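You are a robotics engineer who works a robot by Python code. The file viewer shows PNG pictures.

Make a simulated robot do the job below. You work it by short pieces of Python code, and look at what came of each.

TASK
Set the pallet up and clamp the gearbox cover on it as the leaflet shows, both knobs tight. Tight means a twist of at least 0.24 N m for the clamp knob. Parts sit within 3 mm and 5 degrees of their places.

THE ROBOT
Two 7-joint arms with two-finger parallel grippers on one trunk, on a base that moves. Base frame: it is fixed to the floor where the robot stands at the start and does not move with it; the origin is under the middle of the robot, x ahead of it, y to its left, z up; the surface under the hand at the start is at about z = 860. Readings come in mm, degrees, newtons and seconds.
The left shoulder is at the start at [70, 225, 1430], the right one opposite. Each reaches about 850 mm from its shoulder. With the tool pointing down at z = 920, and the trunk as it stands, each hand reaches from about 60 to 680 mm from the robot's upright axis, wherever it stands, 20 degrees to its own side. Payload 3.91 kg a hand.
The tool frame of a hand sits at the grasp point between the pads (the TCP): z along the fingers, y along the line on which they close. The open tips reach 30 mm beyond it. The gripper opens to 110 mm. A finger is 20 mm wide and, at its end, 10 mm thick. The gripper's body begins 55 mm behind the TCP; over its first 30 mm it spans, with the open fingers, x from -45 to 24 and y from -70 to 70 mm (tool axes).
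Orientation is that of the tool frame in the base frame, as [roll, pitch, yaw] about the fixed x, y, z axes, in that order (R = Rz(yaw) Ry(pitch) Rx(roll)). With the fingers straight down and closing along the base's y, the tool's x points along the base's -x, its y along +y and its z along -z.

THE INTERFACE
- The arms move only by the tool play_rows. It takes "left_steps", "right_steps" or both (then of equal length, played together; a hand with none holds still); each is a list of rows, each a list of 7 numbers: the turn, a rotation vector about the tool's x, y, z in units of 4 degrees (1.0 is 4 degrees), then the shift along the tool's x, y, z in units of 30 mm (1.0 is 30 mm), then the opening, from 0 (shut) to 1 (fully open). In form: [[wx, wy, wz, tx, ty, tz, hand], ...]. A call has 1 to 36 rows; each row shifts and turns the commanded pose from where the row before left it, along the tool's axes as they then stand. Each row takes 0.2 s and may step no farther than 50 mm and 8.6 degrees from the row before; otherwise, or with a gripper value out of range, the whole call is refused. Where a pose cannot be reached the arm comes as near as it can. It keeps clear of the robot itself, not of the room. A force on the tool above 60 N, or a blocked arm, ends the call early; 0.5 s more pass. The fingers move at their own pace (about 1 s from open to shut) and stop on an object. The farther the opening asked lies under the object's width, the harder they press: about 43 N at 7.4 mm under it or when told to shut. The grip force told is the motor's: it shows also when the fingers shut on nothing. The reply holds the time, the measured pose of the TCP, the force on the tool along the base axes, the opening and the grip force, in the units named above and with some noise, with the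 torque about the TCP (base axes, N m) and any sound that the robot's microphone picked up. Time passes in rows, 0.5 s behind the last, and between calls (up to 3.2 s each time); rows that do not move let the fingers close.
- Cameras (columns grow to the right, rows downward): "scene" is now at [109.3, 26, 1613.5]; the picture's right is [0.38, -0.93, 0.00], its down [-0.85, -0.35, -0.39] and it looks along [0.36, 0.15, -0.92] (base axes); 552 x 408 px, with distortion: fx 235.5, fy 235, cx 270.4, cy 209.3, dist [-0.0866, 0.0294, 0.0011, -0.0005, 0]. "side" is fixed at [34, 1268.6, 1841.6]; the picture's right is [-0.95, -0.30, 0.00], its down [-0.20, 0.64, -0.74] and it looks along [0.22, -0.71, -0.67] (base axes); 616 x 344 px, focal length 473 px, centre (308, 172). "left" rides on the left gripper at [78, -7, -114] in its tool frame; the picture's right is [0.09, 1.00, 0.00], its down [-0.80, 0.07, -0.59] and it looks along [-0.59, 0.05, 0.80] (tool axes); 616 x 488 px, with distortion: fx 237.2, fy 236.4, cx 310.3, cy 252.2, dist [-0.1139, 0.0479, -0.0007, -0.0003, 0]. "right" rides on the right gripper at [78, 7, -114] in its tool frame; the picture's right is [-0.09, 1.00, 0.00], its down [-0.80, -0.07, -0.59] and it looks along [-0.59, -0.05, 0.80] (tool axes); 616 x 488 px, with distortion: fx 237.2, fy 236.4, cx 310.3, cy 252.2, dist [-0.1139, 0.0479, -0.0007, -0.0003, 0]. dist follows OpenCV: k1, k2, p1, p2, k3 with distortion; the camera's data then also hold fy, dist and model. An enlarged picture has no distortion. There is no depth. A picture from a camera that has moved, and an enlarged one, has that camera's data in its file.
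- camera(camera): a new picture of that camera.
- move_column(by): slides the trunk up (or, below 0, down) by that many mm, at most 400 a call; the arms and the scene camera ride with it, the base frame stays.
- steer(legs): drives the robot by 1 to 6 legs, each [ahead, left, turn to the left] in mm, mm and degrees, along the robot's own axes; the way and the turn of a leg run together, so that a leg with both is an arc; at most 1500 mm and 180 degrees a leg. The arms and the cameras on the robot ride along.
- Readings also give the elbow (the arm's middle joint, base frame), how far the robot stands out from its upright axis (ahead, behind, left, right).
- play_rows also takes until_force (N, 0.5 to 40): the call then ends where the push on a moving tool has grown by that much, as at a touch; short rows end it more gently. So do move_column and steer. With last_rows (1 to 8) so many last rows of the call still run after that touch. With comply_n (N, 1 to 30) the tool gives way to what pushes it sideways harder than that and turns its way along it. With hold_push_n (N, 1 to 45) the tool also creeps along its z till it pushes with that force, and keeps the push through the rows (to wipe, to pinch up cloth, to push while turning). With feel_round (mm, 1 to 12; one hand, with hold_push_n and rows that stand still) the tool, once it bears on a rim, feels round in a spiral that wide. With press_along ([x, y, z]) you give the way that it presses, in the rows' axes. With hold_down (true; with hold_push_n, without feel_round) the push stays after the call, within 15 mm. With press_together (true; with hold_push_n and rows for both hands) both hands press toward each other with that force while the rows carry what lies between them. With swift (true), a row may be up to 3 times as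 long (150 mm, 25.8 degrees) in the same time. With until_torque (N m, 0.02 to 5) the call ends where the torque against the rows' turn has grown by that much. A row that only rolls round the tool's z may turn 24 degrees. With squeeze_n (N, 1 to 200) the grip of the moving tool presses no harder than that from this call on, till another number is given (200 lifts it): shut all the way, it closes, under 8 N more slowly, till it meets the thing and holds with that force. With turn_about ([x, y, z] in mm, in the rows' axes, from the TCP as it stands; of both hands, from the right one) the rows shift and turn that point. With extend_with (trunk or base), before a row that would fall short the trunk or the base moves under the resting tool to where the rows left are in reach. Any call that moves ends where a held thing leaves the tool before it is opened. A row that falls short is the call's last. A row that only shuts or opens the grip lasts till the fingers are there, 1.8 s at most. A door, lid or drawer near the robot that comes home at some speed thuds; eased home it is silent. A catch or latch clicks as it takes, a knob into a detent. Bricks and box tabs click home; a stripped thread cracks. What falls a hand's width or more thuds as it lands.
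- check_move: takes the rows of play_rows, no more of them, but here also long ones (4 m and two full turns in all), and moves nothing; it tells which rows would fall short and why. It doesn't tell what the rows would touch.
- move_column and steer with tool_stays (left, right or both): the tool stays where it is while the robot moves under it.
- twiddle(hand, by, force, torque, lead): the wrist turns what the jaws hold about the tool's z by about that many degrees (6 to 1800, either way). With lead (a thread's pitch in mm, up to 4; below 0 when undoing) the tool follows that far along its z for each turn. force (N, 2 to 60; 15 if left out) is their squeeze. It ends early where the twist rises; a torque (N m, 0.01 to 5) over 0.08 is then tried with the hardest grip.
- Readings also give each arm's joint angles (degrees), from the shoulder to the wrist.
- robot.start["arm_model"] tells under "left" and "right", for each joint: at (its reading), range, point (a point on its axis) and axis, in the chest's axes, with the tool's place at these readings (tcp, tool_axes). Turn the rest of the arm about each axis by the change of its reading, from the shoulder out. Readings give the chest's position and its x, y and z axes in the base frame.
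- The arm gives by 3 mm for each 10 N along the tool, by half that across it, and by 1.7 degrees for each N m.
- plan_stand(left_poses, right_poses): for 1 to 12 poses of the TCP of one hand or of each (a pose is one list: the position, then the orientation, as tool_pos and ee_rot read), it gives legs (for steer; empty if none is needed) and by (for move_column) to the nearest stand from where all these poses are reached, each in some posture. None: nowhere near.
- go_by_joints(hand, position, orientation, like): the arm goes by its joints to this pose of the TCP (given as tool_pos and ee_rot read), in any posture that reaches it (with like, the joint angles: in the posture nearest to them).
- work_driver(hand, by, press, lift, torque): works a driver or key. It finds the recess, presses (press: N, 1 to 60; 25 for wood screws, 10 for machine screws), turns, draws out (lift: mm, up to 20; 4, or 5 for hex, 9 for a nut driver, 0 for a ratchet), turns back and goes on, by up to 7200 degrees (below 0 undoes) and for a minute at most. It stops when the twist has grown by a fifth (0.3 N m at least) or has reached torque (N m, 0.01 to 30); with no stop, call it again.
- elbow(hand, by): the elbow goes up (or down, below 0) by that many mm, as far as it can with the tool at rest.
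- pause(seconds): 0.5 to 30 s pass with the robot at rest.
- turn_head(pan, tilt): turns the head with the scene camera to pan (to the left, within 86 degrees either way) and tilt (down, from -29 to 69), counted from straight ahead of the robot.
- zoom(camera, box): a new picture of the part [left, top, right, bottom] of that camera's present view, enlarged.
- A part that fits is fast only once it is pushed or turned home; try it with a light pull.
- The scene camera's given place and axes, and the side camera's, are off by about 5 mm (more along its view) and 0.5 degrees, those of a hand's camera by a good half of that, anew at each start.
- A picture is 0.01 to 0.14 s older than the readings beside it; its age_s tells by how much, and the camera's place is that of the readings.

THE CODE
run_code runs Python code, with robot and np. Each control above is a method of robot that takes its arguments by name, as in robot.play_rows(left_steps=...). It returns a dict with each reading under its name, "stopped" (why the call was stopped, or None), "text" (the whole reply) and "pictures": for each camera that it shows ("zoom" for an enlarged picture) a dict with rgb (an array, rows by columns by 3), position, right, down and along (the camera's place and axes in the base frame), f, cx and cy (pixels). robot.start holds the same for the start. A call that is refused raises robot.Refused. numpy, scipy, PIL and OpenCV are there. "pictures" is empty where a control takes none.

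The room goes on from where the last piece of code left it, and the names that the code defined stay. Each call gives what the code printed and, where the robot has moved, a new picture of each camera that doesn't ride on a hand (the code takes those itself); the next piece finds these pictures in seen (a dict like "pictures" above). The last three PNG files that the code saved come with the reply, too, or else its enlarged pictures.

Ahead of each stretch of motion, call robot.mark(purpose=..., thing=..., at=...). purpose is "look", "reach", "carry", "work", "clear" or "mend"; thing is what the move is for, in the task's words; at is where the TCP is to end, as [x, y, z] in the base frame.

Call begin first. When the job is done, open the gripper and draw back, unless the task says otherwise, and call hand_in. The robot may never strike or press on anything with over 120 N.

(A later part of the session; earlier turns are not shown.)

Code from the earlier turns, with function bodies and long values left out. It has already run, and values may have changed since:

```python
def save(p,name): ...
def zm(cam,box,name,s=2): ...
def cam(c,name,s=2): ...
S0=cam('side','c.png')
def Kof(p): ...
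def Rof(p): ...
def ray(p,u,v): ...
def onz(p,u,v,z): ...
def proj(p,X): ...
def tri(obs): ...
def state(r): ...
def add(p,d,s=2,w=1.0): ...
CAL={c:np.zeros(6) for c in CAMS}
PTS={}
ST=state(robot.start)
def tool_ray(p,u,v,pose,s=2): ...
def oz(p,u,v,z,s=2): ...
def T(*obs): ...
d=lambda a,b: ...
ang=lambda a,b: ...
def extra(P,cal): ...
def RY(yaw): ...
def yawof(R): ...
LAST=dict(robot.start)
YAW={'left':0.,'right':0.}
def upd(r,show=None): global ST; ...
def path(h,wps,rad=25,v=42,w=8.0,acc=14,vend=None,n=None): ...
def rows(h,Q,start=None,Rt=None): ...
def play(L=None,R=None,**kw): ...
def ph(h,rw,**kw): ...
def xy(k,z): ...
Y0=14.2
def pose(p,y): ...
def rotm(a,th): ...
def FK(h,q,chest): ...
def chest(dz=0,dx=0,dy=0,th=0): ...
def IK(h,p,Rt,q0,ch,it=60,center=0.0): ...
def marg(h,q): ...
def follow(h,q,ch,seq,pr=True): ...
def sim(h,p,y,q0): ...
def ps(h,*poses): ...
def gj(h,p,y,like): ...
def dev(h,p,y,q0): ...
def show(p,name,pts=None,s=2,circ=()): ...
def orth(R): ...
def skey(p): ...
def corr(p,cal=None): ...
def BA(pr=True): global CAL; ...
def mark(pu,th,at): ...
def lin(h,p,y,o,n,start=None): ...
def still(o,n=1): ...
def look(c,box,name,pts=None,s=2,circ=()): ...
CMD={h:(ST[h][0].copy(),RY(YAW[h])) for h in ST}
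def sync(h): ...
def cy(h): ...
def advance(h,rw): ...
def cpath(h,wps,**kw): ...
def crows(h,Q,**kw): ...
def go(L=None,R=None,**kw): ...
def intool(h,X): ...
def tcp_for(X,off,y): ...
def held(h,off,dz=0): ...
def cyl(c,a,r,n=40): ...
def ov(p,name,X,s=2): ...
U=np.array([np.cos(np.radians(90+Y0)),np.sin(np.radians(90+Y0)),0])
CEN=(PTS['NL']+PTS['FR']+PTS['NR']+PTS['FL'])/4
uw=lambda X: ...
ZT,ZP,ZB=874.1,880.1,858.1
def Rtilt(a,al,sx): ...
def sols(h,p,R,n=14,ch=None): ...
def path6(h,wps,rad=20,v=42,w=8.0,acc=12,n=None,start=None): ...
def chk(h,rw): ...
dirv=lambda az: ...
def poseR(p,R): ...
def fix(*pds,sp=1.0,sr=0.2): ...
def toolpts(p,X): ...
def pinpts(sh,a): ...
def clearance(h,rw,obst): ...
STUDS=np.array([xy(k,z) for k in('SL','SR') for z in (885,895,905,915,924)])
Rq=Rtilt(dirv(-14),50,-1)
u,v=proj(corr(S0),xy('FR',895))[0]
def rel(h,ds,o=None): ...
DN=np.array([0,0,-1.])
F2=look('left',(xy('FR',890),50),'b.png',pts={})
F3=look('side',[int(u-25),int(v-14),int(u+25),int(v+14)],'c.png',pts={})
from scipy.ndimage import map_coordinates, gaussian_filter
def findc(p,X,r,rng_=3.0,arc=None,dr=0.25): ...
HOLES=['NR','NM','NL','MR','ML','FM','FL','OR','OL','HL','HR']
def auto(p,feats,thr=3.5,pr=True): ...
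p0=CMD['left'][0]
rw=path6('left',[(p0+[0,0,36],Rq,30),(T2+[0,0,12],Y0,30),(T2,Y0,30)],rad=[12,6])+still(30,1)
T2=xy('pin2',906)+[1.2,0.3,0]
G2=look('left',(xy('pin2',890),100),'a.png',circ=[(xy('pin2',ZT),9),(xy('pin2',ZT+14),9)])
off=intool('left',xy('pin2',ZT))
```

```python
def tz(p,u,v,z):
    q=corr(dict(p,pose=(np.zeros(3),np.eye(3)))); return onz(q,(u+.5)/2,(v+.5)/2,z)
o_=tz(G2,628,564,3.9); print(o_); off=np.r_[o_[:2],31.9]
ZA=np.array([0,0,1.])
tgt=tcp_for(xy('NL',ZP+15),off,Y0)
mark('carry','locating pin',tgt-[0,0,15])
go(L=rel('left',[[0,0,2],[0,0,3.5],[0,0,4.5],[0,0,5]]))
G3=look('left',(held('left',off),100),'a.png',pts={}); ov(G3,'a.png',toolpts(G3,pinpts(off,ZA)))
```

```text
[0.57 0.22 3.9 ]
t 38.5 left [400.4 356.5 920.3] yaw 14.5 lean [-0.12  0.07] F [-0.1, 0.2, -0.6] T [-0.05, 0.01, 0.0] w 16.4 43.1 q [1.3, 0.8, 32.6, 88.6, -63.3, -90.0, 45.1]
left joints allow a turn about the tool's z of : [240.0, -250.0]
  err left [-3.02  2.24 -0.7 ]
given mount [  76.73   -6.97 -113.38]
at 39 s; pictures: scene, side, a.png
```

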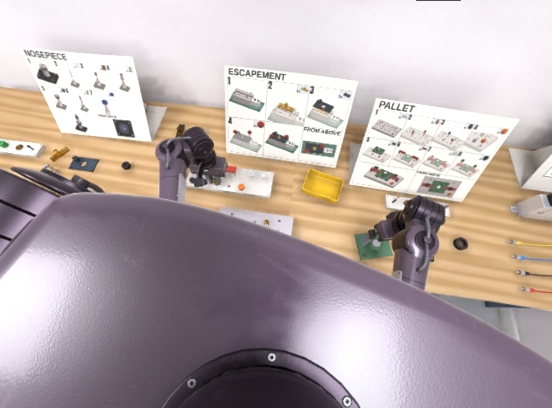

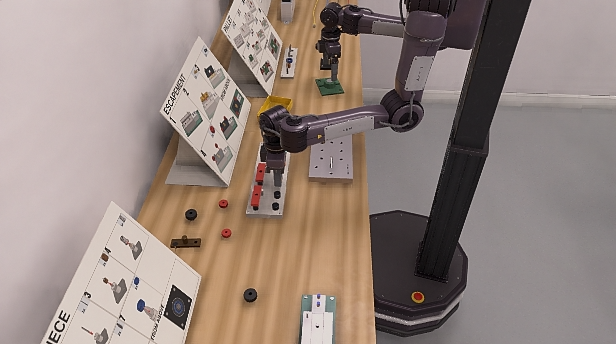

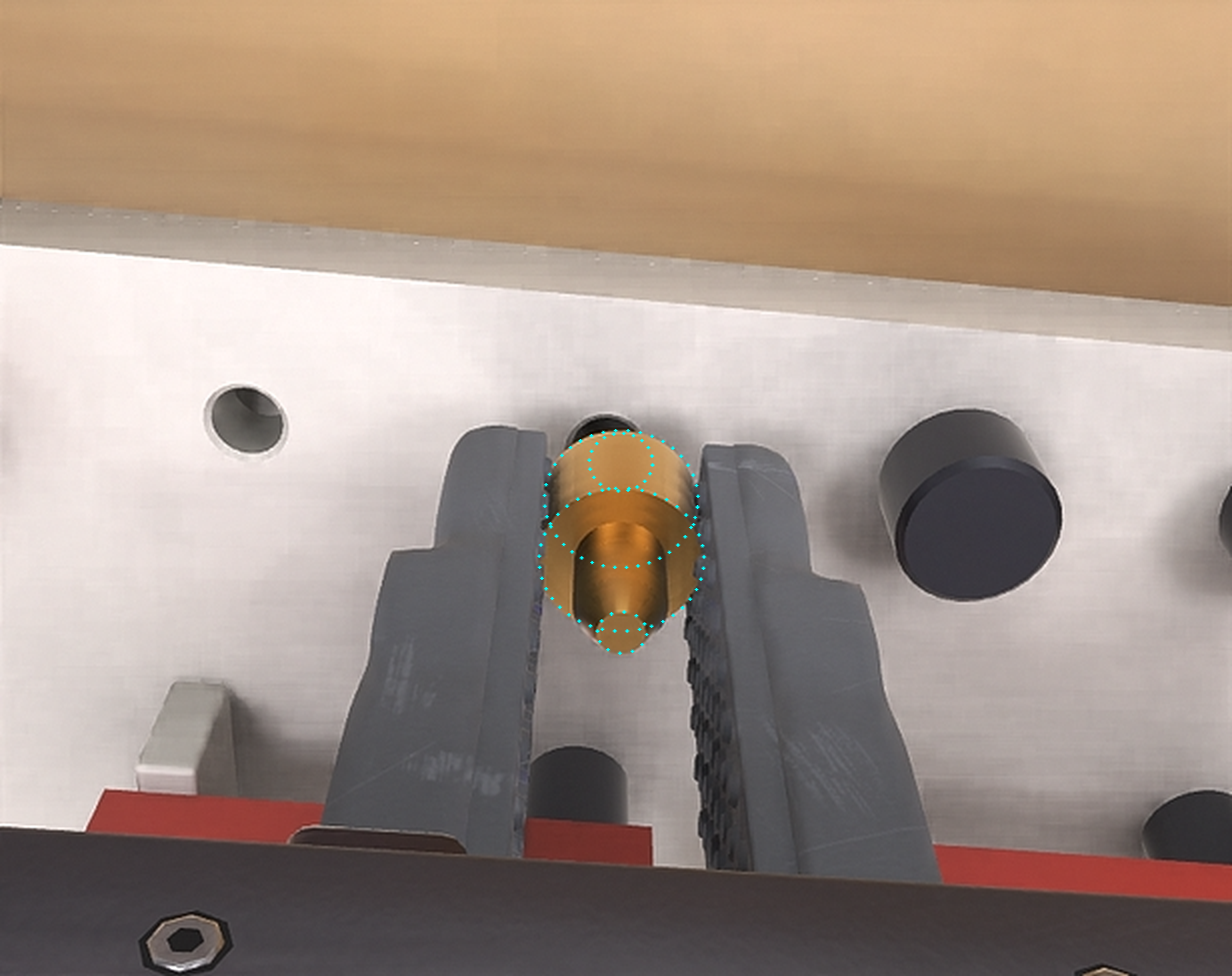

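```python
p0=CMD['left'][0]
rw=path6('left',[(np.r_[p0[:2],940],Y0,0),([322,192,940],Y0,0),(tgt+[0,0,11],Y0,0),(tgt,Y0,0)],rad=[10,45,6],v=36,acc=9)+still(0,2); chk('left',rw); print(clearance('left',rw,STUDS))
go(L=rw)
def aim(h,hole,off,skip=(),hw=190,r=5,z=None):
    p=look(h,(xy(hole,ZP),hw),'a.png',pts={})
    d=auto(p,{k:5 for k in HOLES if k not in skip and k!=hole})
    tt,RR=fix((p,d)); e=tt+RR@off-xy(hole,ZP if z is None else z); print('OFFSET',e,'true-cmd',tt-CMD[h][0])
    show(p,'a.png',{},circ=[(PTS[k],5) for k in d]+[(xy(hole,ZP if z is None else z),r)]); return p,e
G4,e=aim('left','NL',off)
G5=look('left',(held('left',off),60),'b.png',pts={}); ov(G5,'b.png',np.vstack([toolpts(G5,pinpts(off,ZA)),cyl(xy('NL',ZP),ZA,5)]))
```

```text
14 rows: every row is in reach
[ 58.   115.99  17.91]
t 41.4 left [257.9 195.2 928.2] yaw 14.4 lean [-0.12  0.07] F [-0.6, 0.7, -0.3] T [0.03, 0.0, -0.03] w 16.4 43.4 q [-30.6, 5.1, 3.7, 117.1, -61.4, -82.9, 75.1]
left_mean force : [0.18, -0.22, -0.65]
right_mean force : [0.21, -0.17, -0.13]
left joints allow a turn about the tool's z of : [270.0, -220.0]
  err left [0.28 1.74 1.2 ]
given mount [  78.44   -6.56 -113.17]
    NR [0.75 0.95] 7.8
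    NM [0.75 1.1 ] 8.2
    MR [0.9  0.95] 7.4
    ML [-0.3  1.8] 5.1
    FM [-0.15  1.9 ] 4.8
    FL [1.05 1.3 ] 7.1
    OR [0.75 1.25] 3.6
    OL [1.75 2.05] 1.3
    HL [1.1 1.6] 7.1
    HR [0.75 0.85] 7.2
bias [-0.29 -1.26 -0.52 -0.   -0.04 -0.03] res px [ 0.72 -0.39  0.66 -0.6   0.86 -0.51 -2.51  2.1  -2.62  1.56  0.79 -0.9  -0.48 -0.01  1.03 -1.72  0.53  0.08]
OFFSET [-0.06  0.52 15.68] true-cmd [-0.01  0.48  0.68]
given mount [  78.44   -6.56 -113.17]
at 41 s; pictures: scene, side, a.png, b.png
```

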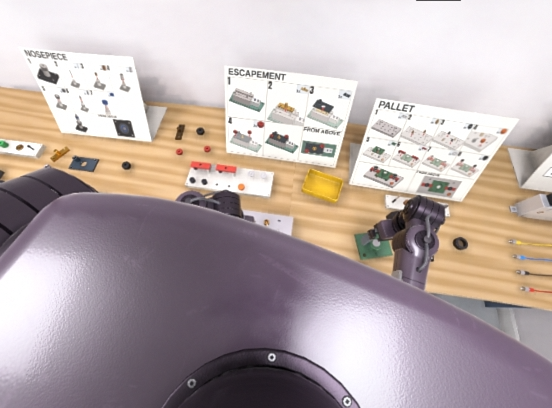

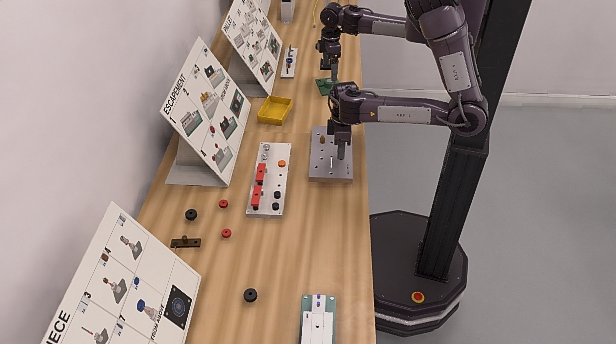

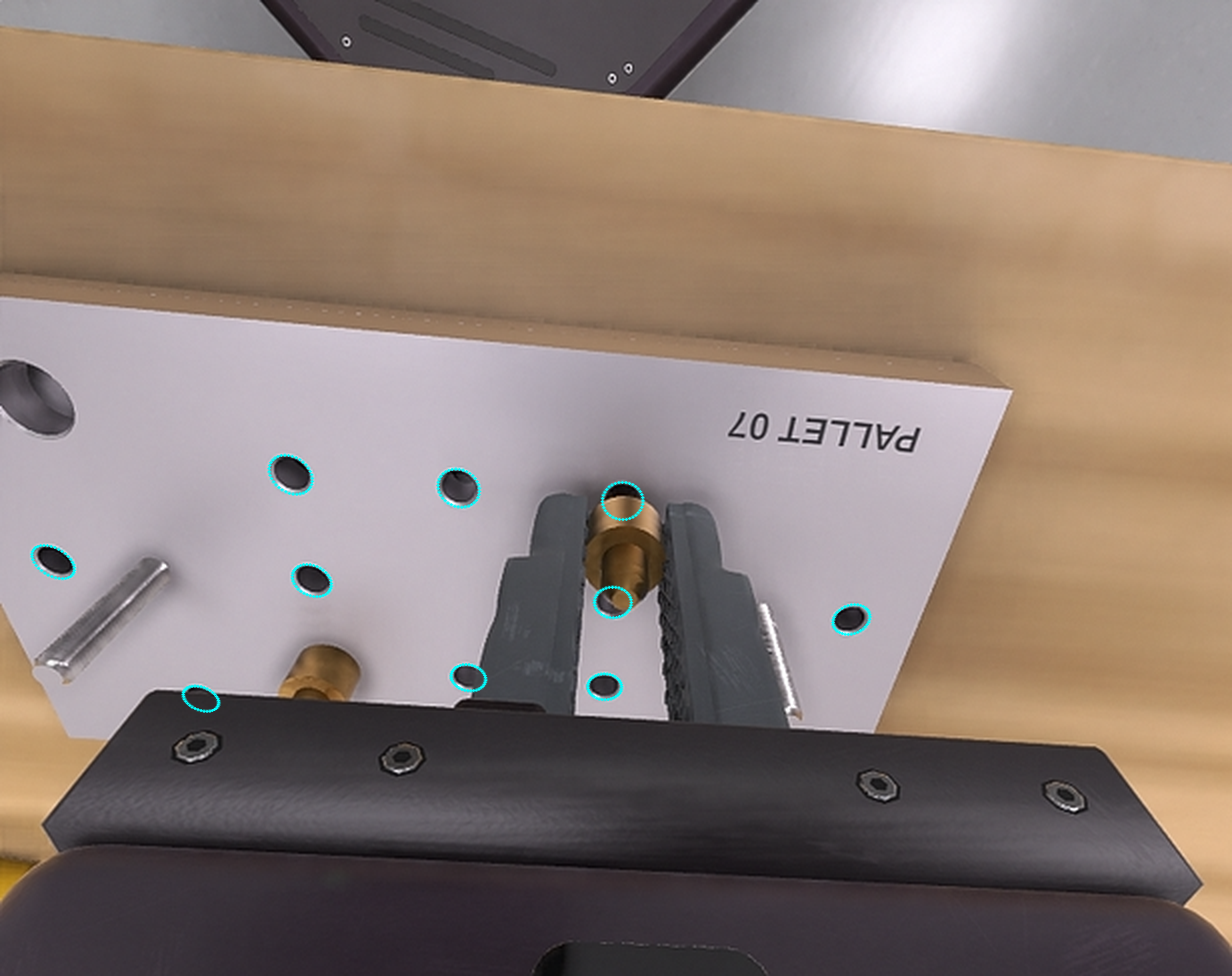

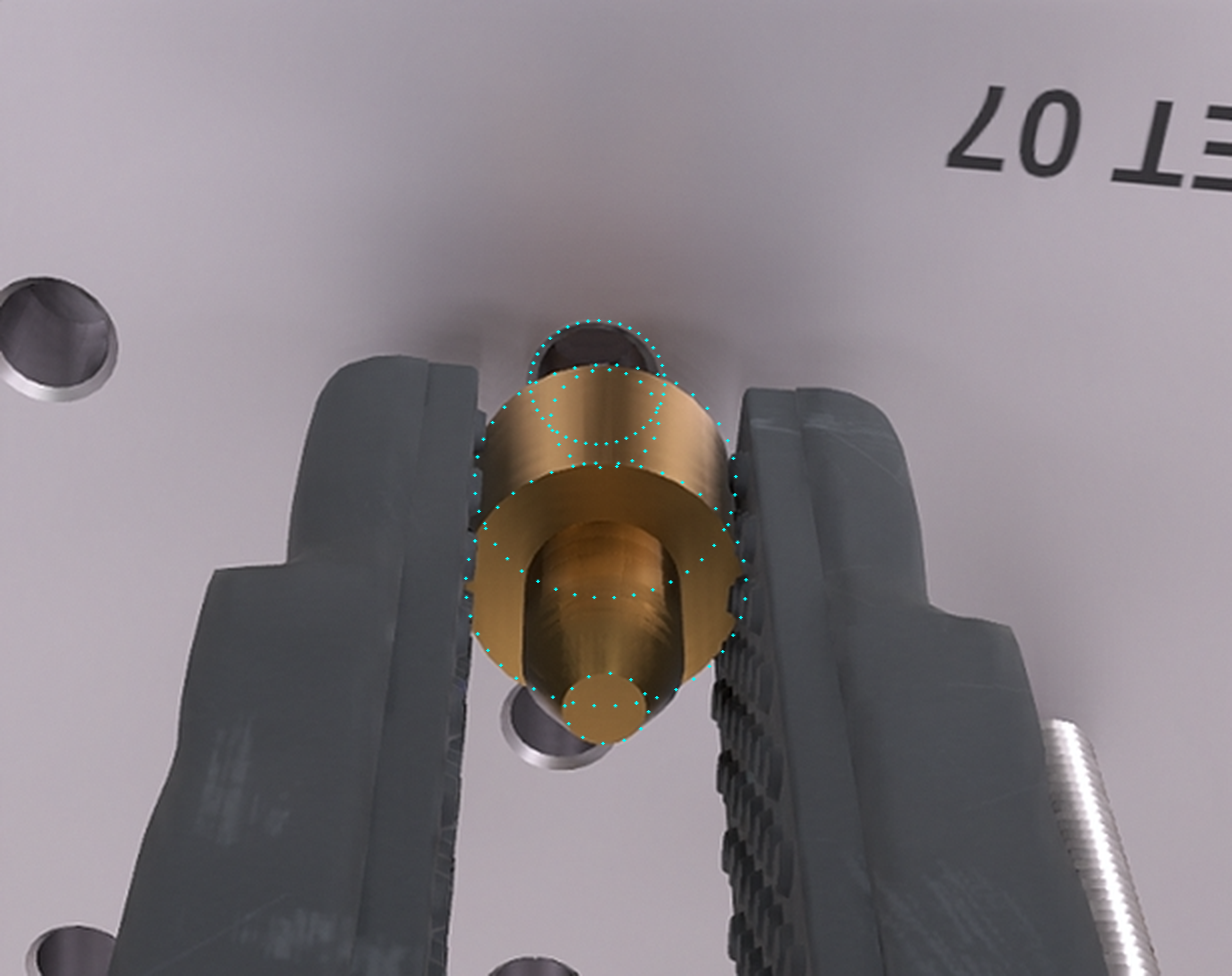

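```python
auto.__defaults__=(6.0,False)
def insert(h,e,extra=3.0,f=7,step=2.5,**kw):
    D=e[2]+extra-1; n=int(np.ceil(D/step)); z0=ST[h][0][2]
    r=go(**{'L' if h=='left' else 'R':rel(h,[[-e[0],-e[1],-1]]+[[0,0,-D/n]]*n)},until_force=f,**kw); print('went down',z0-ST[h][0][2],'of',e[2]); return r
insert('left',e)
def side(X,name='c.png',pts=None,hw=25):
    u,v=proj(corr(S0),X)[0]; p=look('side',[int(u-hw),int(v-hw*.56),int(u+hw),int(v+hw*.56)],name,pts={})
    if pts is not None: ov(p,name,pts)
    return p
G4,e=aim('left','NL',off)
```

```text
t 43.9 left [256.7 194.8 911.2] yaw 14.4 lean [-0.12  0.07] F [2.0, 1.3, 0.2] T [0.05, -0.04, 0.02] w 16.4 42.5 q [-29.9, 11.0, -0.8, 114.6, -57.2, -79.1, 77.4]
STOPPED: stopped in row 9 (left hand): the force on the tool changed by as much as was asked; the commanded pose now lies on the row's line, as far along as the tool got
left joints allow a turn about the tool's z of : [320.0, -220.0]
stopped in row 9 (left hand) : the force on the tool changed by as much as was asked; the commanded pose now lies on the row's line, as far along as the tool got
  err left [-0.98  1.86  2.88]
went down 17.0 of 15.677168017368672
given mount [  76.87   -7.27 -114.18]
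bias [ 0.54 -1.38  1.18 -0.06 -0.03 -0.01] res px [-0.46  0.1  -0.21  0.18 -0.42 -0.1   0.14  0.08  0.2   0.13]
OFFSET [-0.44 -0.03  0.38] true-cmd [ 0.54 -1.38  1.18]
at 44 s; pictures: scene, side, a.png
```

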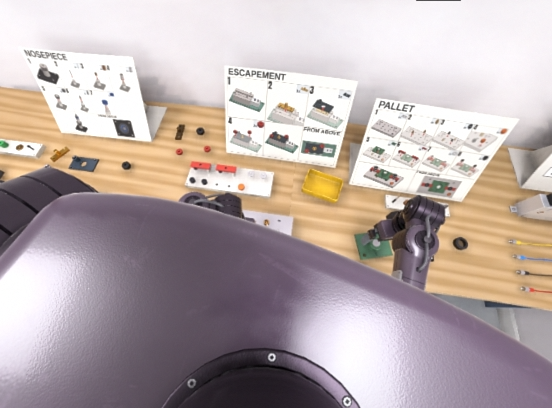

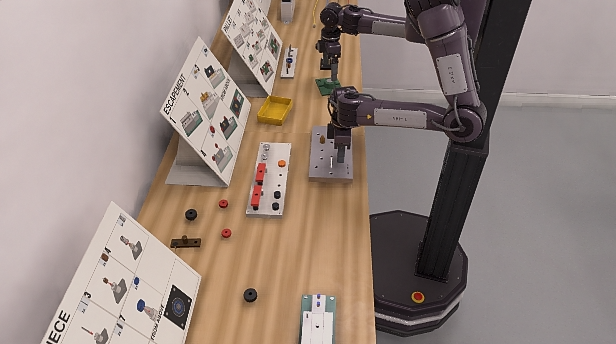

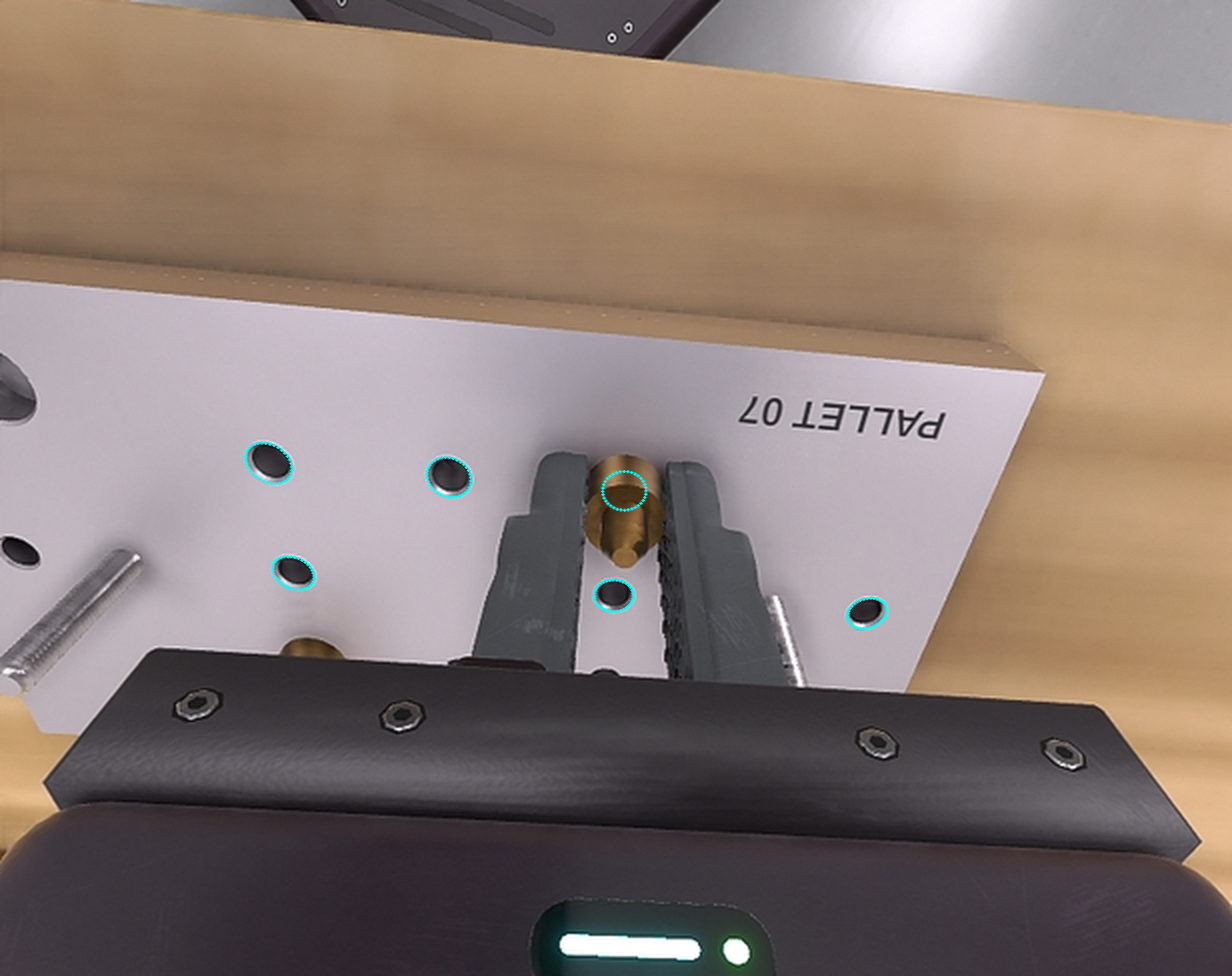

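```python
CMD['left']=(np.array([257.68,192.94,911.6]),RY(Y0+0.2))
def upd(r,show=None):
    global ST
    LAST.update({k:v for k,v in r.items() if k!='pictures'}); ST=state(LAST)
    for h in YAW: YAW[h]+= (yawof(ST[h][1])-YAW[h]+180)%360-180
    for h in (show or []):
        R=ST[h][1]
        print('t',r.get('time_s'),h,ST[h][0],'yaw %.1f'%YAW[h],'lean',np.degrees(R[:2,2]),'F',LAST[h+'_ft_force'],'T',LAST[h+'_ft_torque'],'w',LAST[h+'_width'],LAST[h+'_finger_force'],'q',LAST[h+'_joint angles'],'chest z',LAST['chest position'][2])
    if r.get('stopped'): print('STOPPED:',r['stopped'])
    for k in r:
        if k not in robot.start and not k.startswith('stopped'): print('  ',k,':',r[k])
    return r
def go(L=None,R=None,**kw):
    r=play(L=L,R=R,**kw)
    for h,x in (('left',L),('right',R)):
        if x is not None:
            advance(h,x); print('  err',h,ST[h][0]-CMD[h][0])
            s=r.get('stopped')
            if s and "row's line" in s: CMD[h]=(np.r_[CMD[h][0][:2],ST[h][0][2]],CMD[h][1])
            elif s: sync(h)
    return r
def gh(h,rw,**kw): return go(**{'L' if h=='left' else 'R':rw},**kw)
def safe(h,rw,**kw):
    t=robot.check_move(**{h+'_steps':rw})['text']; c=clearance(h,rw,STUDS); print(len(rw),t,c)
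    assert t.startswith('every row'),t
    r=gh(h,rw,**kw); assert not r.get('stopped'); return r
mark('clear','locating pin',CMD['left'][0]); go(L=still(32))
p0=CMD['left'][0]; T2=xy('rest1',925)
mark('reach','rest button',xy('rest1',906))
safe('left',path6('left',[(np.r_[p0[:2],965],Y0,32),(np.r_[T2[:2],955],Y0,32),(T2,Y0,32)],rad=[14,20])+still(32))
G1=look('left',(xy('rest1',885),100),'a.png')
side(xy('NL',895),pts=pinpts(xy('NL',ZP),DN));
```

```text
t 44.4 left [256.6 194.5 910.8] yaw 14.4 lean [-0.12  0.07] F [-0.3, 0.5, -0.5] T [-0.02, 0.02, 0.02] w 32.4 0.0 q [-29.8, 11.1, -0.9, 114.5, -57.1, -79.1, 77.4] chest z 1430.2
   left_mean force : [0.26, 0.29, -0.43]
   right_mean force : [0.06, -0.02, 0.01]
   left joints allow a turn about the tool's z of : [320.0, -220.0]
  err left [-1.08  1.56 -0.8 ]
12 every row is in reach [ 46.17 106.53   9.  ]
t 48.8 left [388.2 400.1 925.1] yaw 14.4 lean [-0.12  0.07] F [0.0, 0.0, -0.4] T [0.03, -0.02, 0.0] w 32.4 0.1 q [-2.4, -0.6, 23.0, 93.4, 27.3, -90.9, -35.8] chest z 1430.6
   left joints allow a turn about the tool's z of : [230.0, -260.0]
  err left [-2.91  2.15  0.1 ]
given mount [  77.3    -7.78 -113.68]
a.png {'pin2': (212, 541), 'rest1': (619, 511), 'cl1': (51, 893), 'cl2': (760, 936), 'c1b': (323, 849), 'c1c': (328, 969), 'rest2': (981, 540), 'ts1': (1133, 401)}
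at 49 s; pictures: scene, side, a.png, c.png
```

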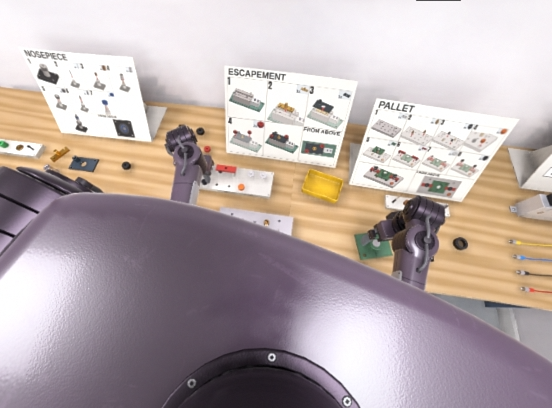

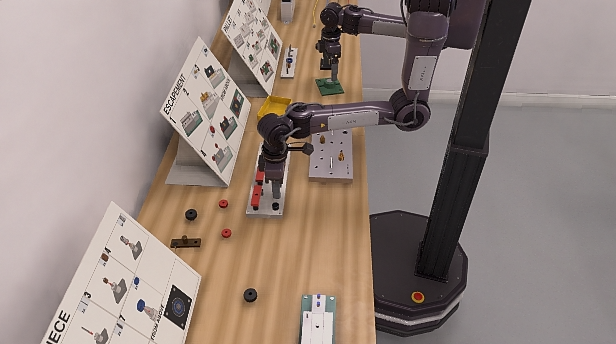

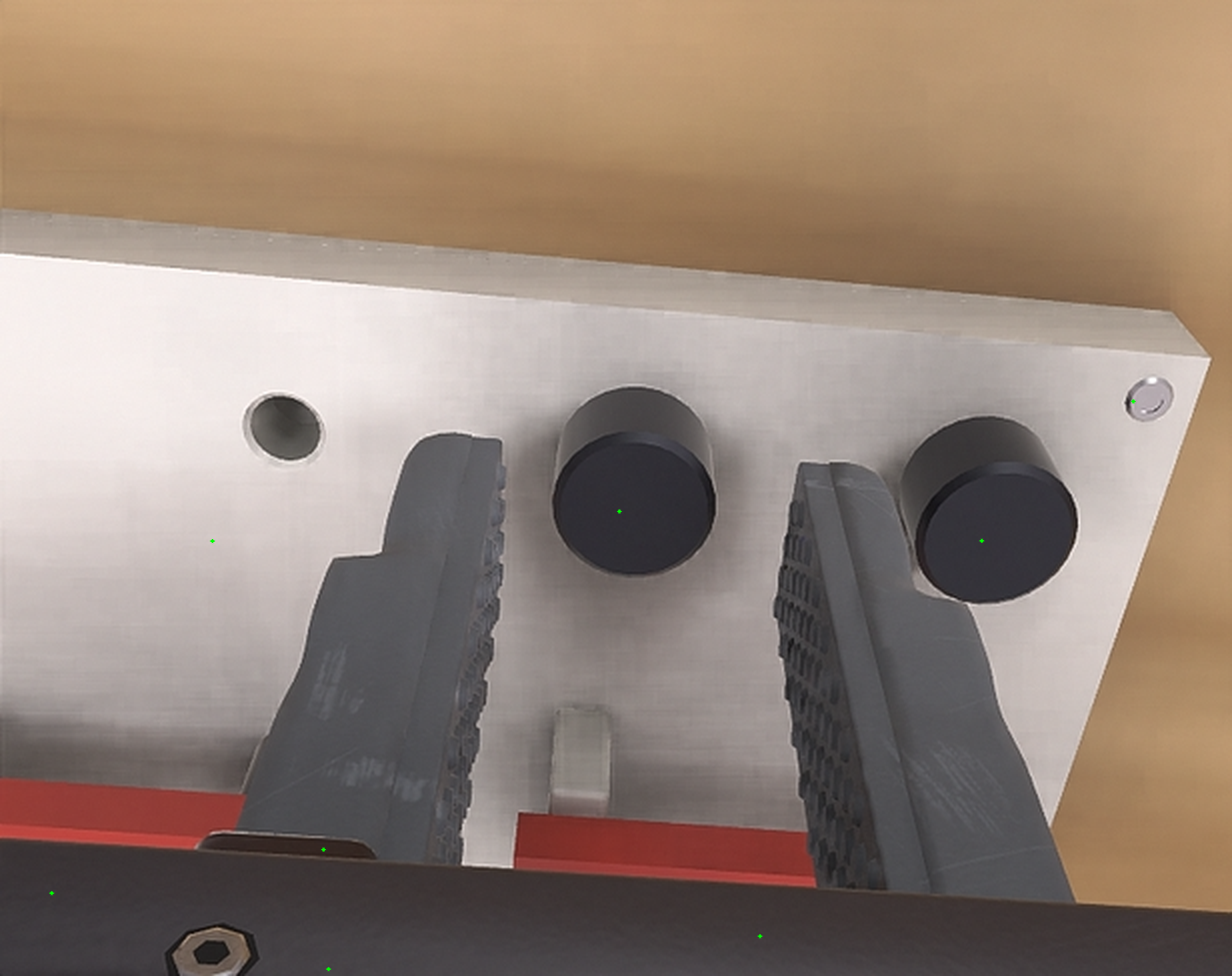

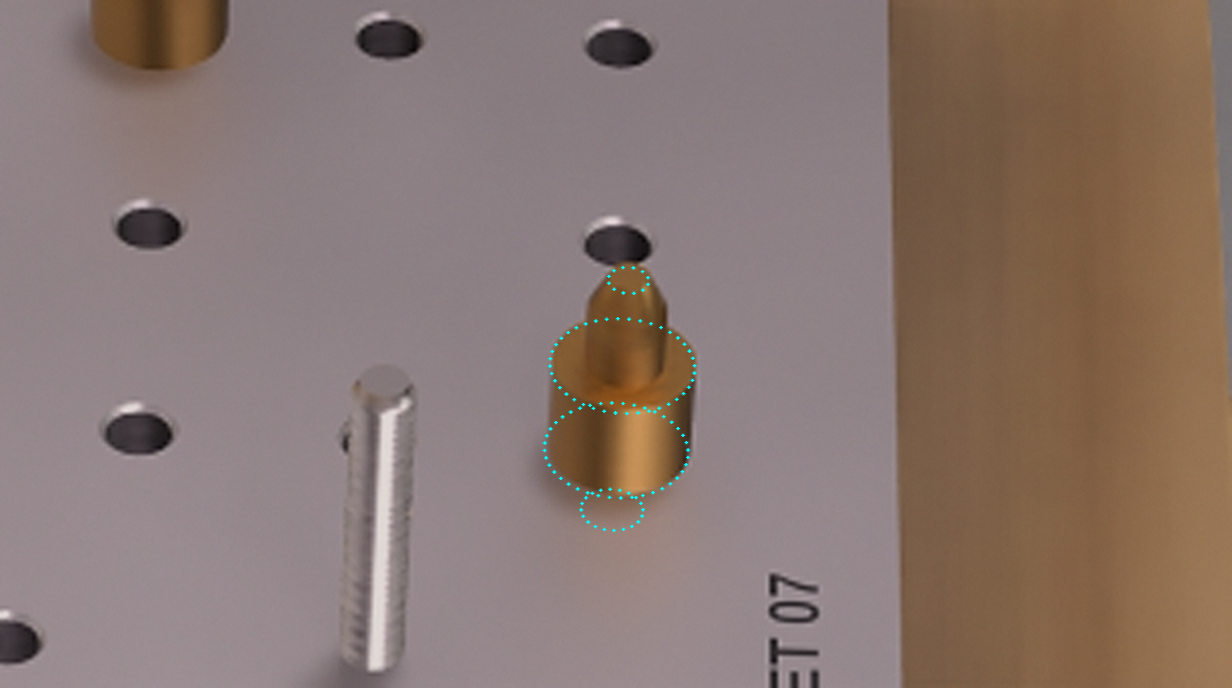

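```python
tt,RR=fix((G1,dict(rest1=(634,508),rest2=(998,536),ts1=(1149,398)))); d_=xy('rest1',906)-tt; print(tt-CMD['left'][0],d_)
T2=CMD['left'][0]+d_*[.6,.6,1]
go(L=path6('left',[(T2,Y0,32)],v=10,acc=6)+still(0))
G2=look('left',(xy('rest1',885),100),'a.png',circ=[(xy('rest1',ZT),10),(xy('rest1',ZT+13),10)])
```

```text
bias [ 1.09 -1.55 -0.14 -0.04 -0.02 -0.03] res px [ 0.17 -0.34 -0.7   1.02  0.03 -0.6 ]
[-1.82  0.6  -0.04] [  1.82  -0.6  -18.96]
t 50.6 left [391.7 398.8 906.3] yaw 14.2 lean [-0.1  -0.02] F [0.4, 0.0, -1.1] T [0.01, 0.0, -0.01] w 18.7 43.0 q [-1.2, -1.7, 24.2, 89.8, 26.3, -87.7, -36.4] chest z 1430.6
   left joints allow a turn about the tool's z of : [270.0, -140.0]
  err left [-0.51  1.21  0.26]
given mount [  77.64   -6.81 -113.96]
a.png {'pin2': (165, 549), 'rest1': (619, 509), 'cl2': (773, 968), 'c1b': (293, 878), 'rest2': (1021, 540), 'ts1': (1188, 384)}
at 51 s; pictures: scene, side, a.png
```

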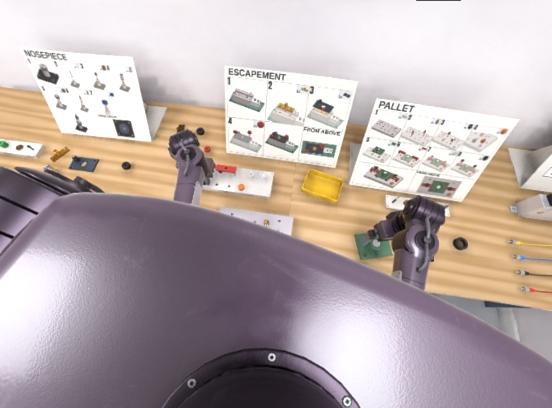

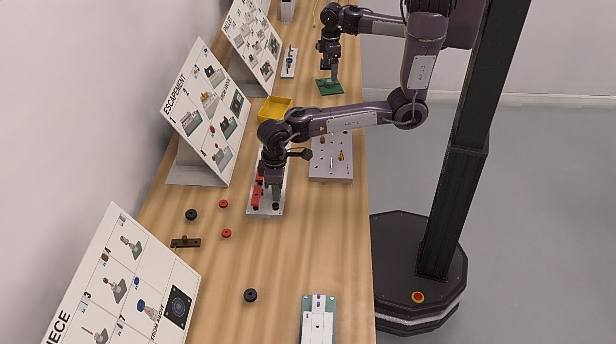

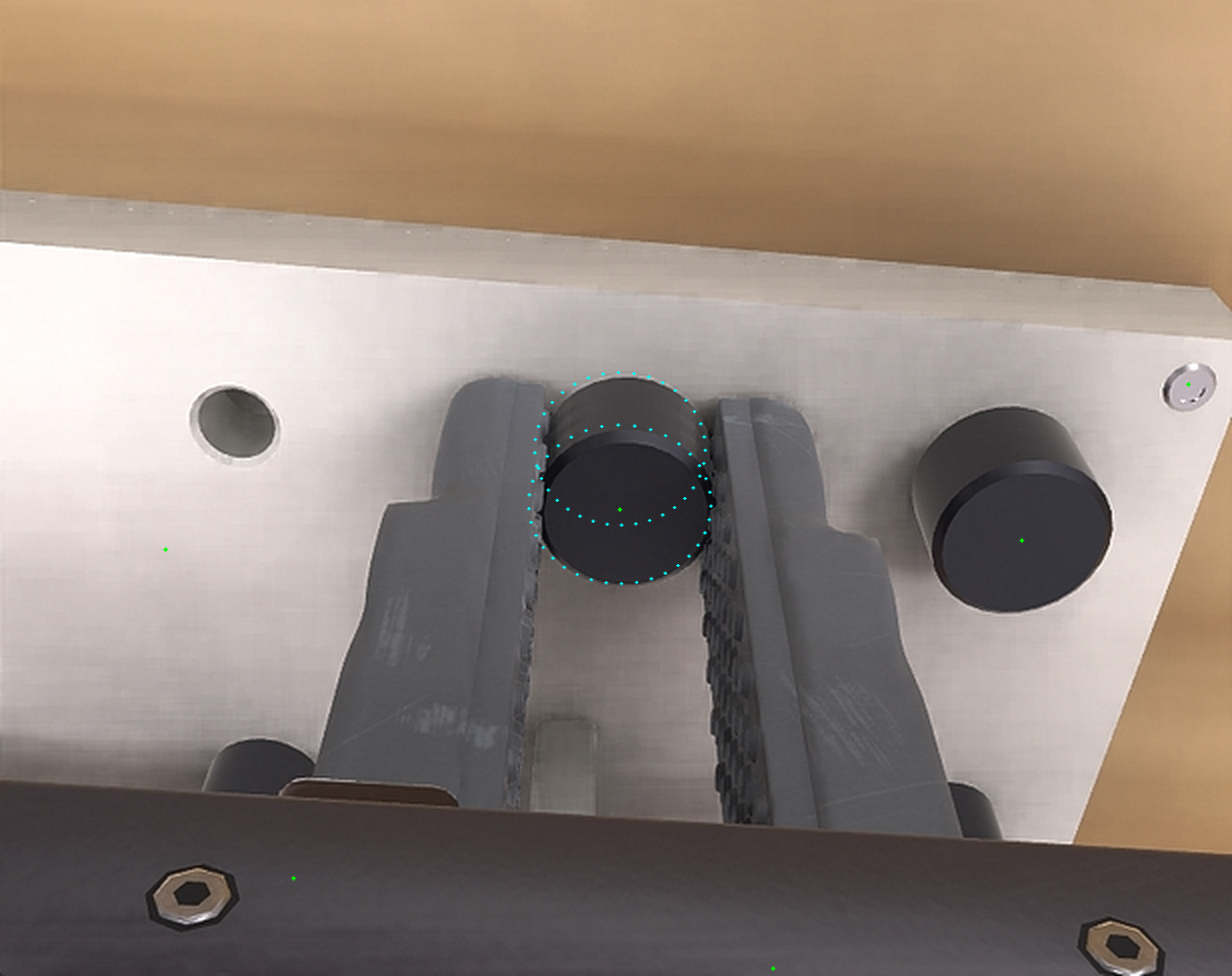

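```python
o_=tz(G2,627,512,18.1); print(o_); off=np.r_[o_[:2],32.1]
def restpts(sh,a): return np.vstack([cyl(sh,a,10),cyl(sh-13*a,a,10),cyl(sh-14*a,a,9)])
def carry(h,wps,lift=(2,3.5,4.5,5),**kw):
    r0=rel(h,[[0,0,d_] for d_ in lift]); st=(CMD[h][0]+[0,0,sum(lift)],CMD[h][1])
    return r0+path6(h,wps,start=st,**kw)+still(0,2)
tgt=tcp_for(xy('NR',ZP+15),off,Y0); p0=CMD['left'][0]
mark('carry','rest button',tgt-[0,0,15])
safe('left',carry('left',[(np.r_[p0[:2],942],Y0,0),(tgt+[0,0,13],Y0,0),(tgt,Y0,0)],rad=[10,7],v=38,acc=9))
G4,e=aim('left','NR',off,skip=('NL',))
G5=look('left',(held('left',off),60),'b.png',pts={}); ov(G5,'b.png',np.vstack([toolpts(G5,restpts(off,ZA)),cyl(xy('NR',ZP),ZA,5)]))
```

```text
[ 0.81  0.15 18.1 ]
19 every row is in reach [ 58.2  116.78  23.3 ]
t 54.5 left [276.1 115.7 927.7] yaw 14.2 lean [-0.1  -0.02] F [-0.1, 0.0, -0.7] T [0.02, 0.0, 0.0] w 18.7 43.2 q [-21.0, 14.2, -37.0, 113.4, 46.5, -87.4, 6.8] chest z 1430.3
   left_mean force : [-0.21, 0.39, -0.37]
   right_mean force : [-0.34, 0.37, 0.33]
   left joints allow a turn about the tool's z of : [280.0, -190.0]
  err left [-1.4 -0.3  0.5]
given mount [  77.66   -5.67 -114.76]
bias [-0.48 -0.6   0.43  0.03  0.02 -0.07] res px [ 0.21 -0.09 -0.01  0.14  0.11  0.04  0.11  0.2  -0.68 -0.44]
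OFFSET [-1.94 -0.9  15.93] true-cmd [-1.87 -0.9   0.93]
given mount [  77.66   -5.67 -114.76]
at 55 s; pictures: scene, side, a.png, b.png
```

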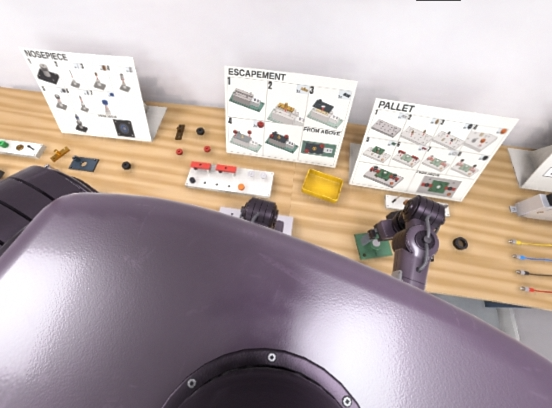

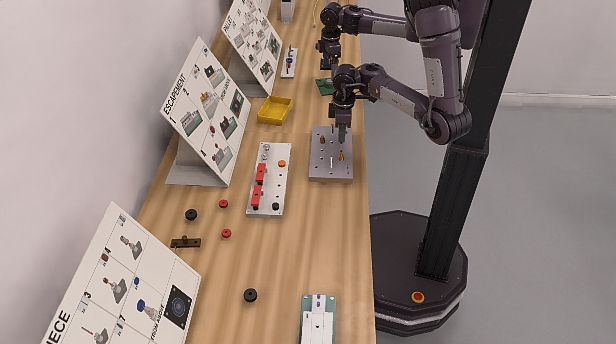

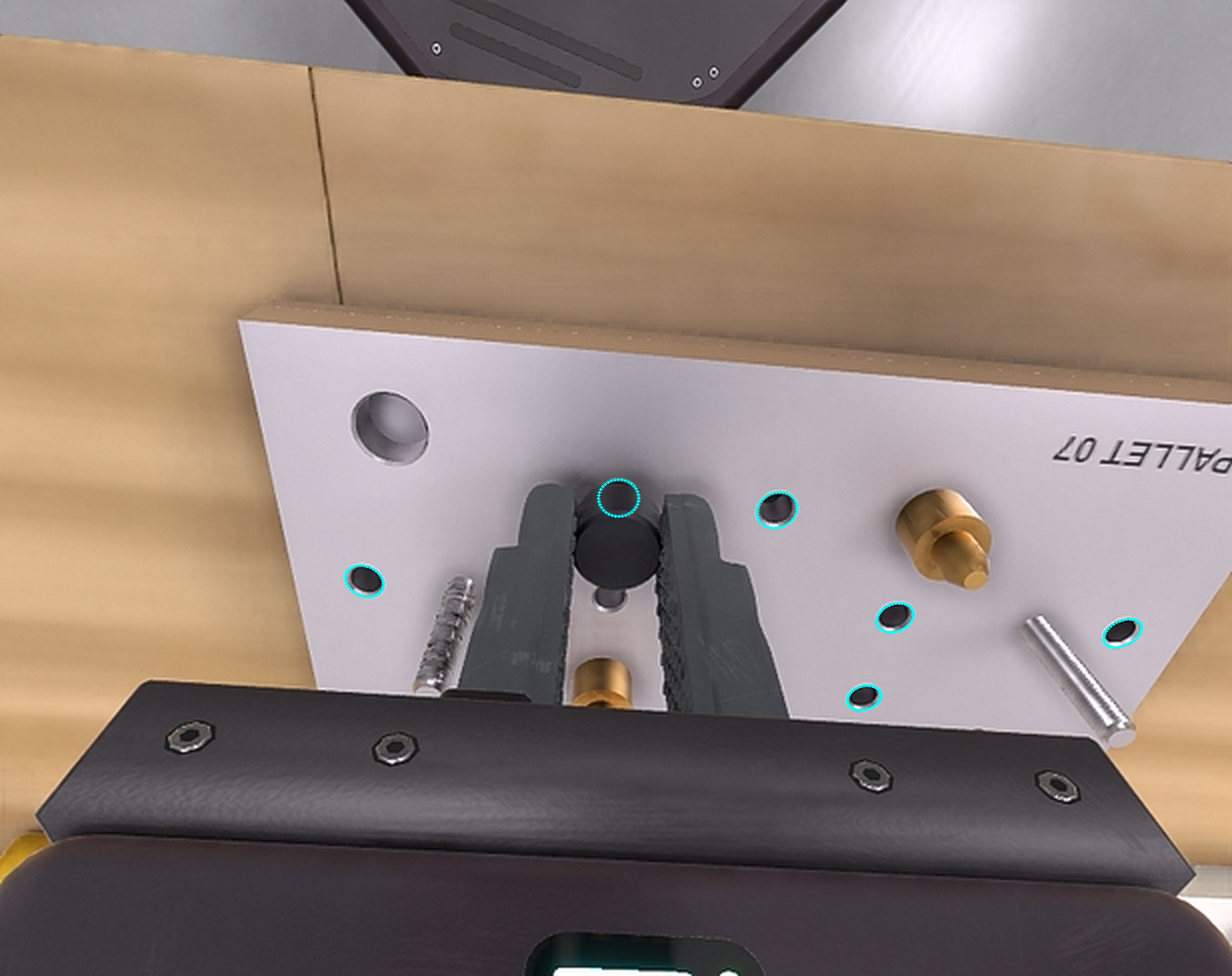

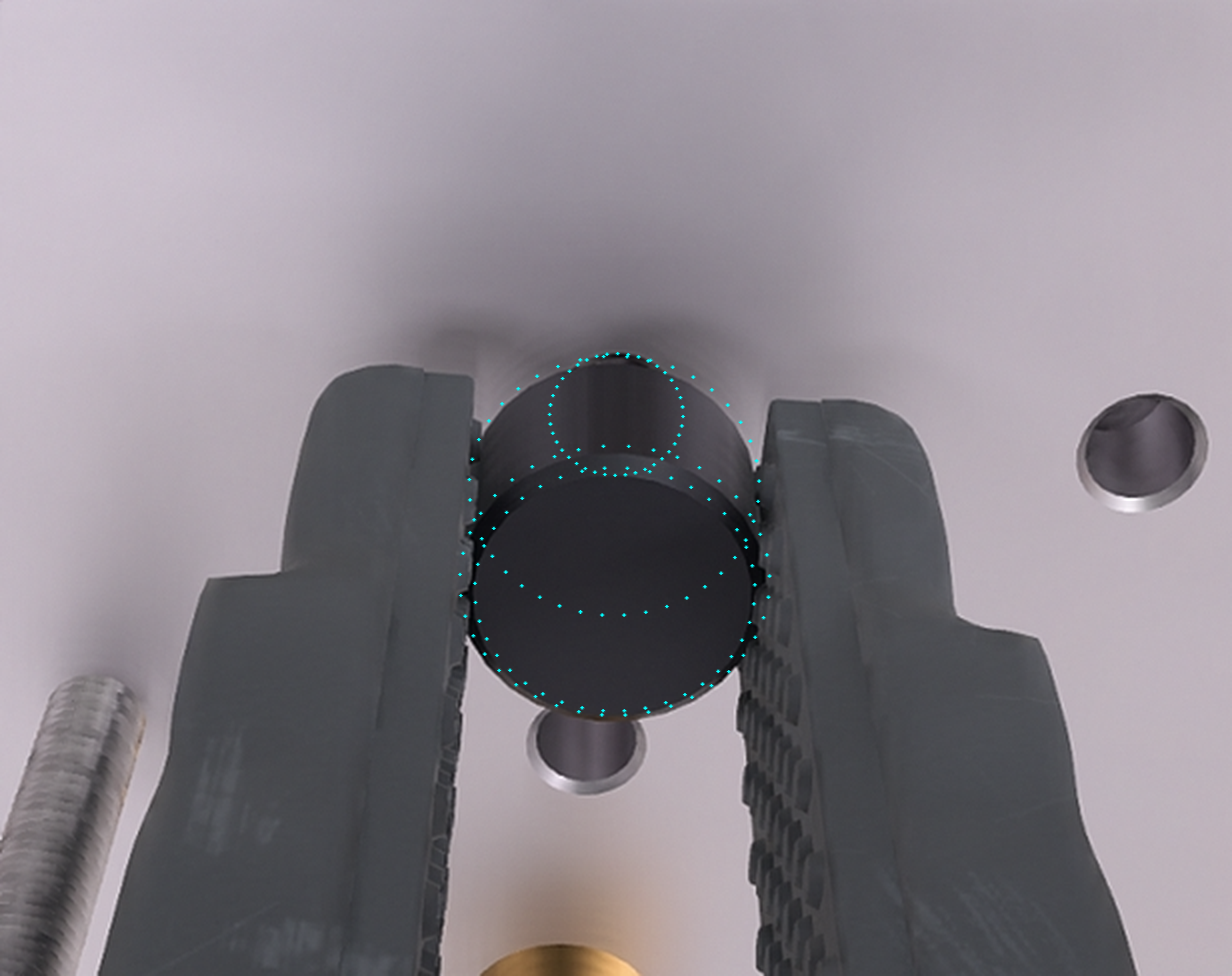

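```python
off[0]-=0.5
insert('left',np.array([-1.1,-0.6,15.9]))
G4,e=aim('left','NR',off,skip=('NL',))
```

```text
t 57.0 left [275.9 116.5 911.8] yaw 14.2 lean [-0.02  0.1 ] F [-0.3, 0.8, 2.2] T [0.06, 0.05, 0.0] w 18.7 42.8 q [-22.3, 10.9, -34.2, 110.4, 45.0, -84.3, 4.8] chest z 1430.3
STOPPED: stopped in row 9 (left hand): the force on the tool changed by as much as was asked; the commanded pose now lies on the row's line, as far along as the tool got
   left joints allow a turn about the tool's z of : [290.0, -210.0]
  err left [-2.7 -0.1  3.5]
went down 15.900000000000091 of 15.9
given mount [  76.93   -7.05 -114.61]
bias [ 0.99 -0.75  0.59  0.01 -0.02 -0.05] res px [-0.12  0.41 -0.22 -0.16 -0.21  0.22  0.17  0.01 -0.2   0.  ]
OFFSET [-0.12 -0.06  0.19] true-cmd [-1.71 -0.85  0.59]
at 57 s; pictures: scene, side, a.png
```

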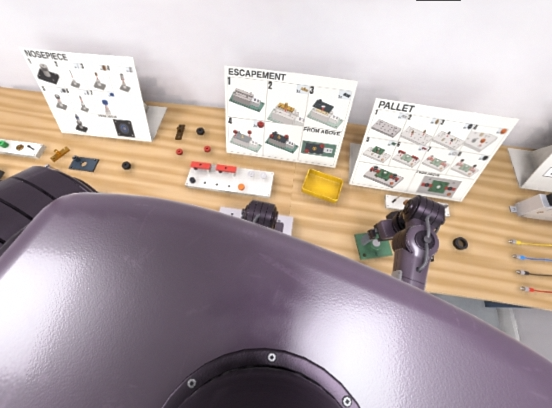

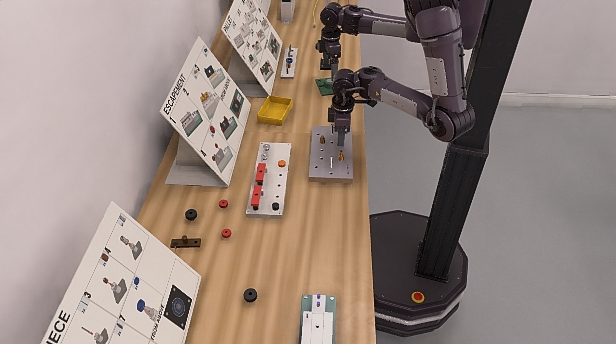

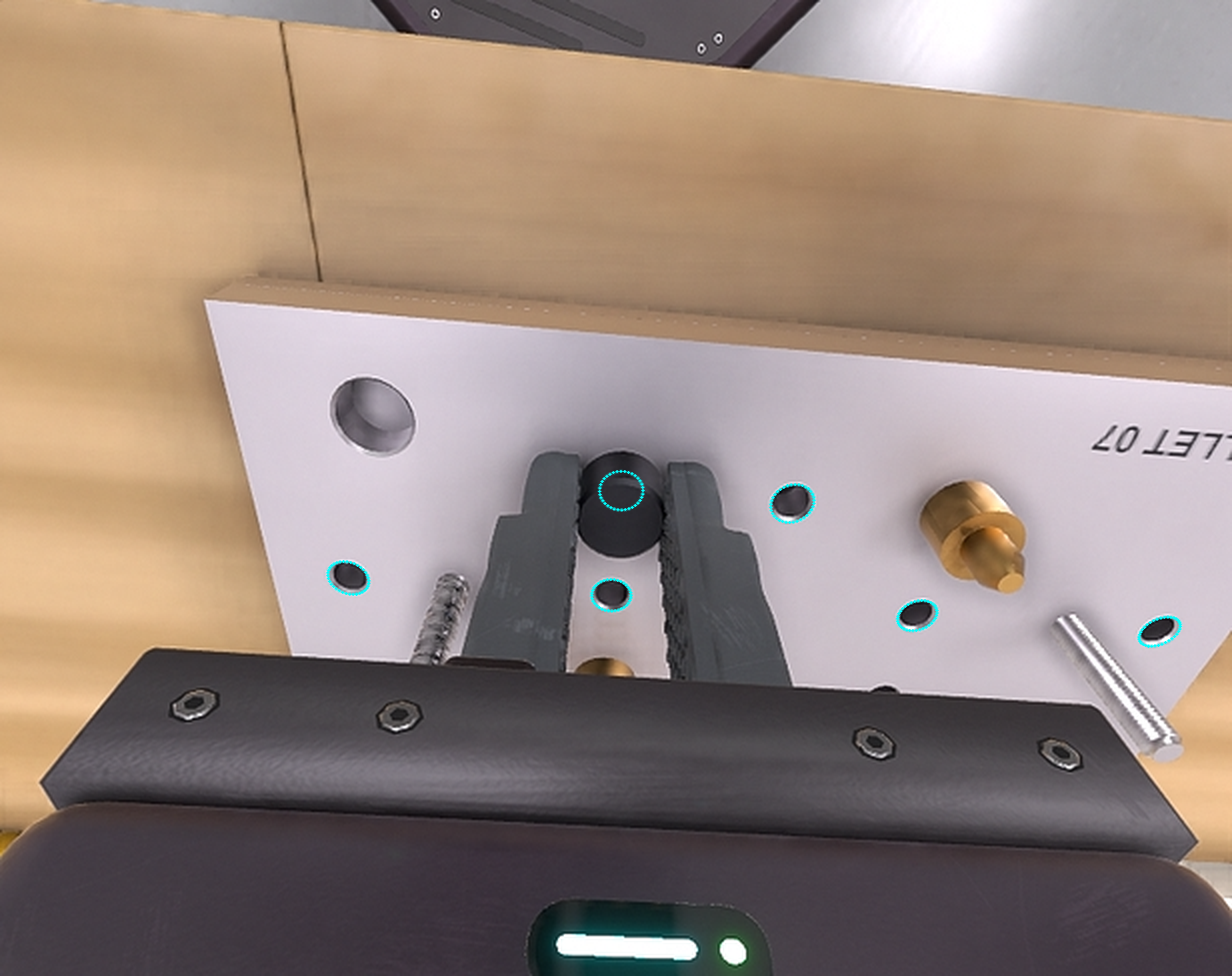

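```python
def rebase(h,d_): CMD[h]=(CMD[h][0]+d_,CMD[h][1])
rebase('left',[-1.4,-0.3,0.3])
mark('clear','rest button',CMD['left'][0]); go(L=still(32))
p0=CMD['left'][0]; T2=xy('rest2',925)
mark('reach','rest button',xy('rest2',906))
safe('left',path6('left',[(np.r_[p0[:2],946],Y0,32),(np.r_[T2[:2],944],Y0,32),(T2,Y0,32)],rad=[14,10])+still(32))
G1=look('left',(xy('rest2',885),100),'a.png')
```

```text
t 57.7 left [275.9 116.2 911.5] yaw 14.2 lean [-0.12  0.07] F [0.6, -0.2, 1.0] T [0.04, -0.04, 0.0] w 32.4 0.0 q [-22.3, 10.9, -34.2, 110.3, 45.0, -84.3, 4.8] chest z 1430.3
   left_mean force : [-0.09, 1.09, 1.38]
   right_mean force : [-0.17, 0.06, 0.02]
   left joints allow a turn about the tool's z of : [290.0, -210.0]
  err left [-1.3 -0.1 -0.6]
14 every row is in reach [ 46.32 106.59  15.1 ]
t 60.6 left [379.8 443.5 925.7] yaw 14.2 lean [-0.19 -0.05] F [-0.7, 0.2, 0.5] T [-0.02, 0.0, 0.03] w 32.2 0.0 q [0.3, 0.7, 30.1, 90.4, 25.3, -91.1, -41.3] chest z 1430.0
   left joints allow a turn about the tool's z of : [220.0, -260.0]
  err left [-0.22  2.25  0.7 ]
given mount [  77.6    -7.49 -114.83]
a.png {'rest1': (248, 484), 'cl2': (432, 920), 'c1c': (1, 955), 'rest2': (619, 514), 'ts1': (781, 373)}
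at 61 s; pictures: scene, side, a.png
```

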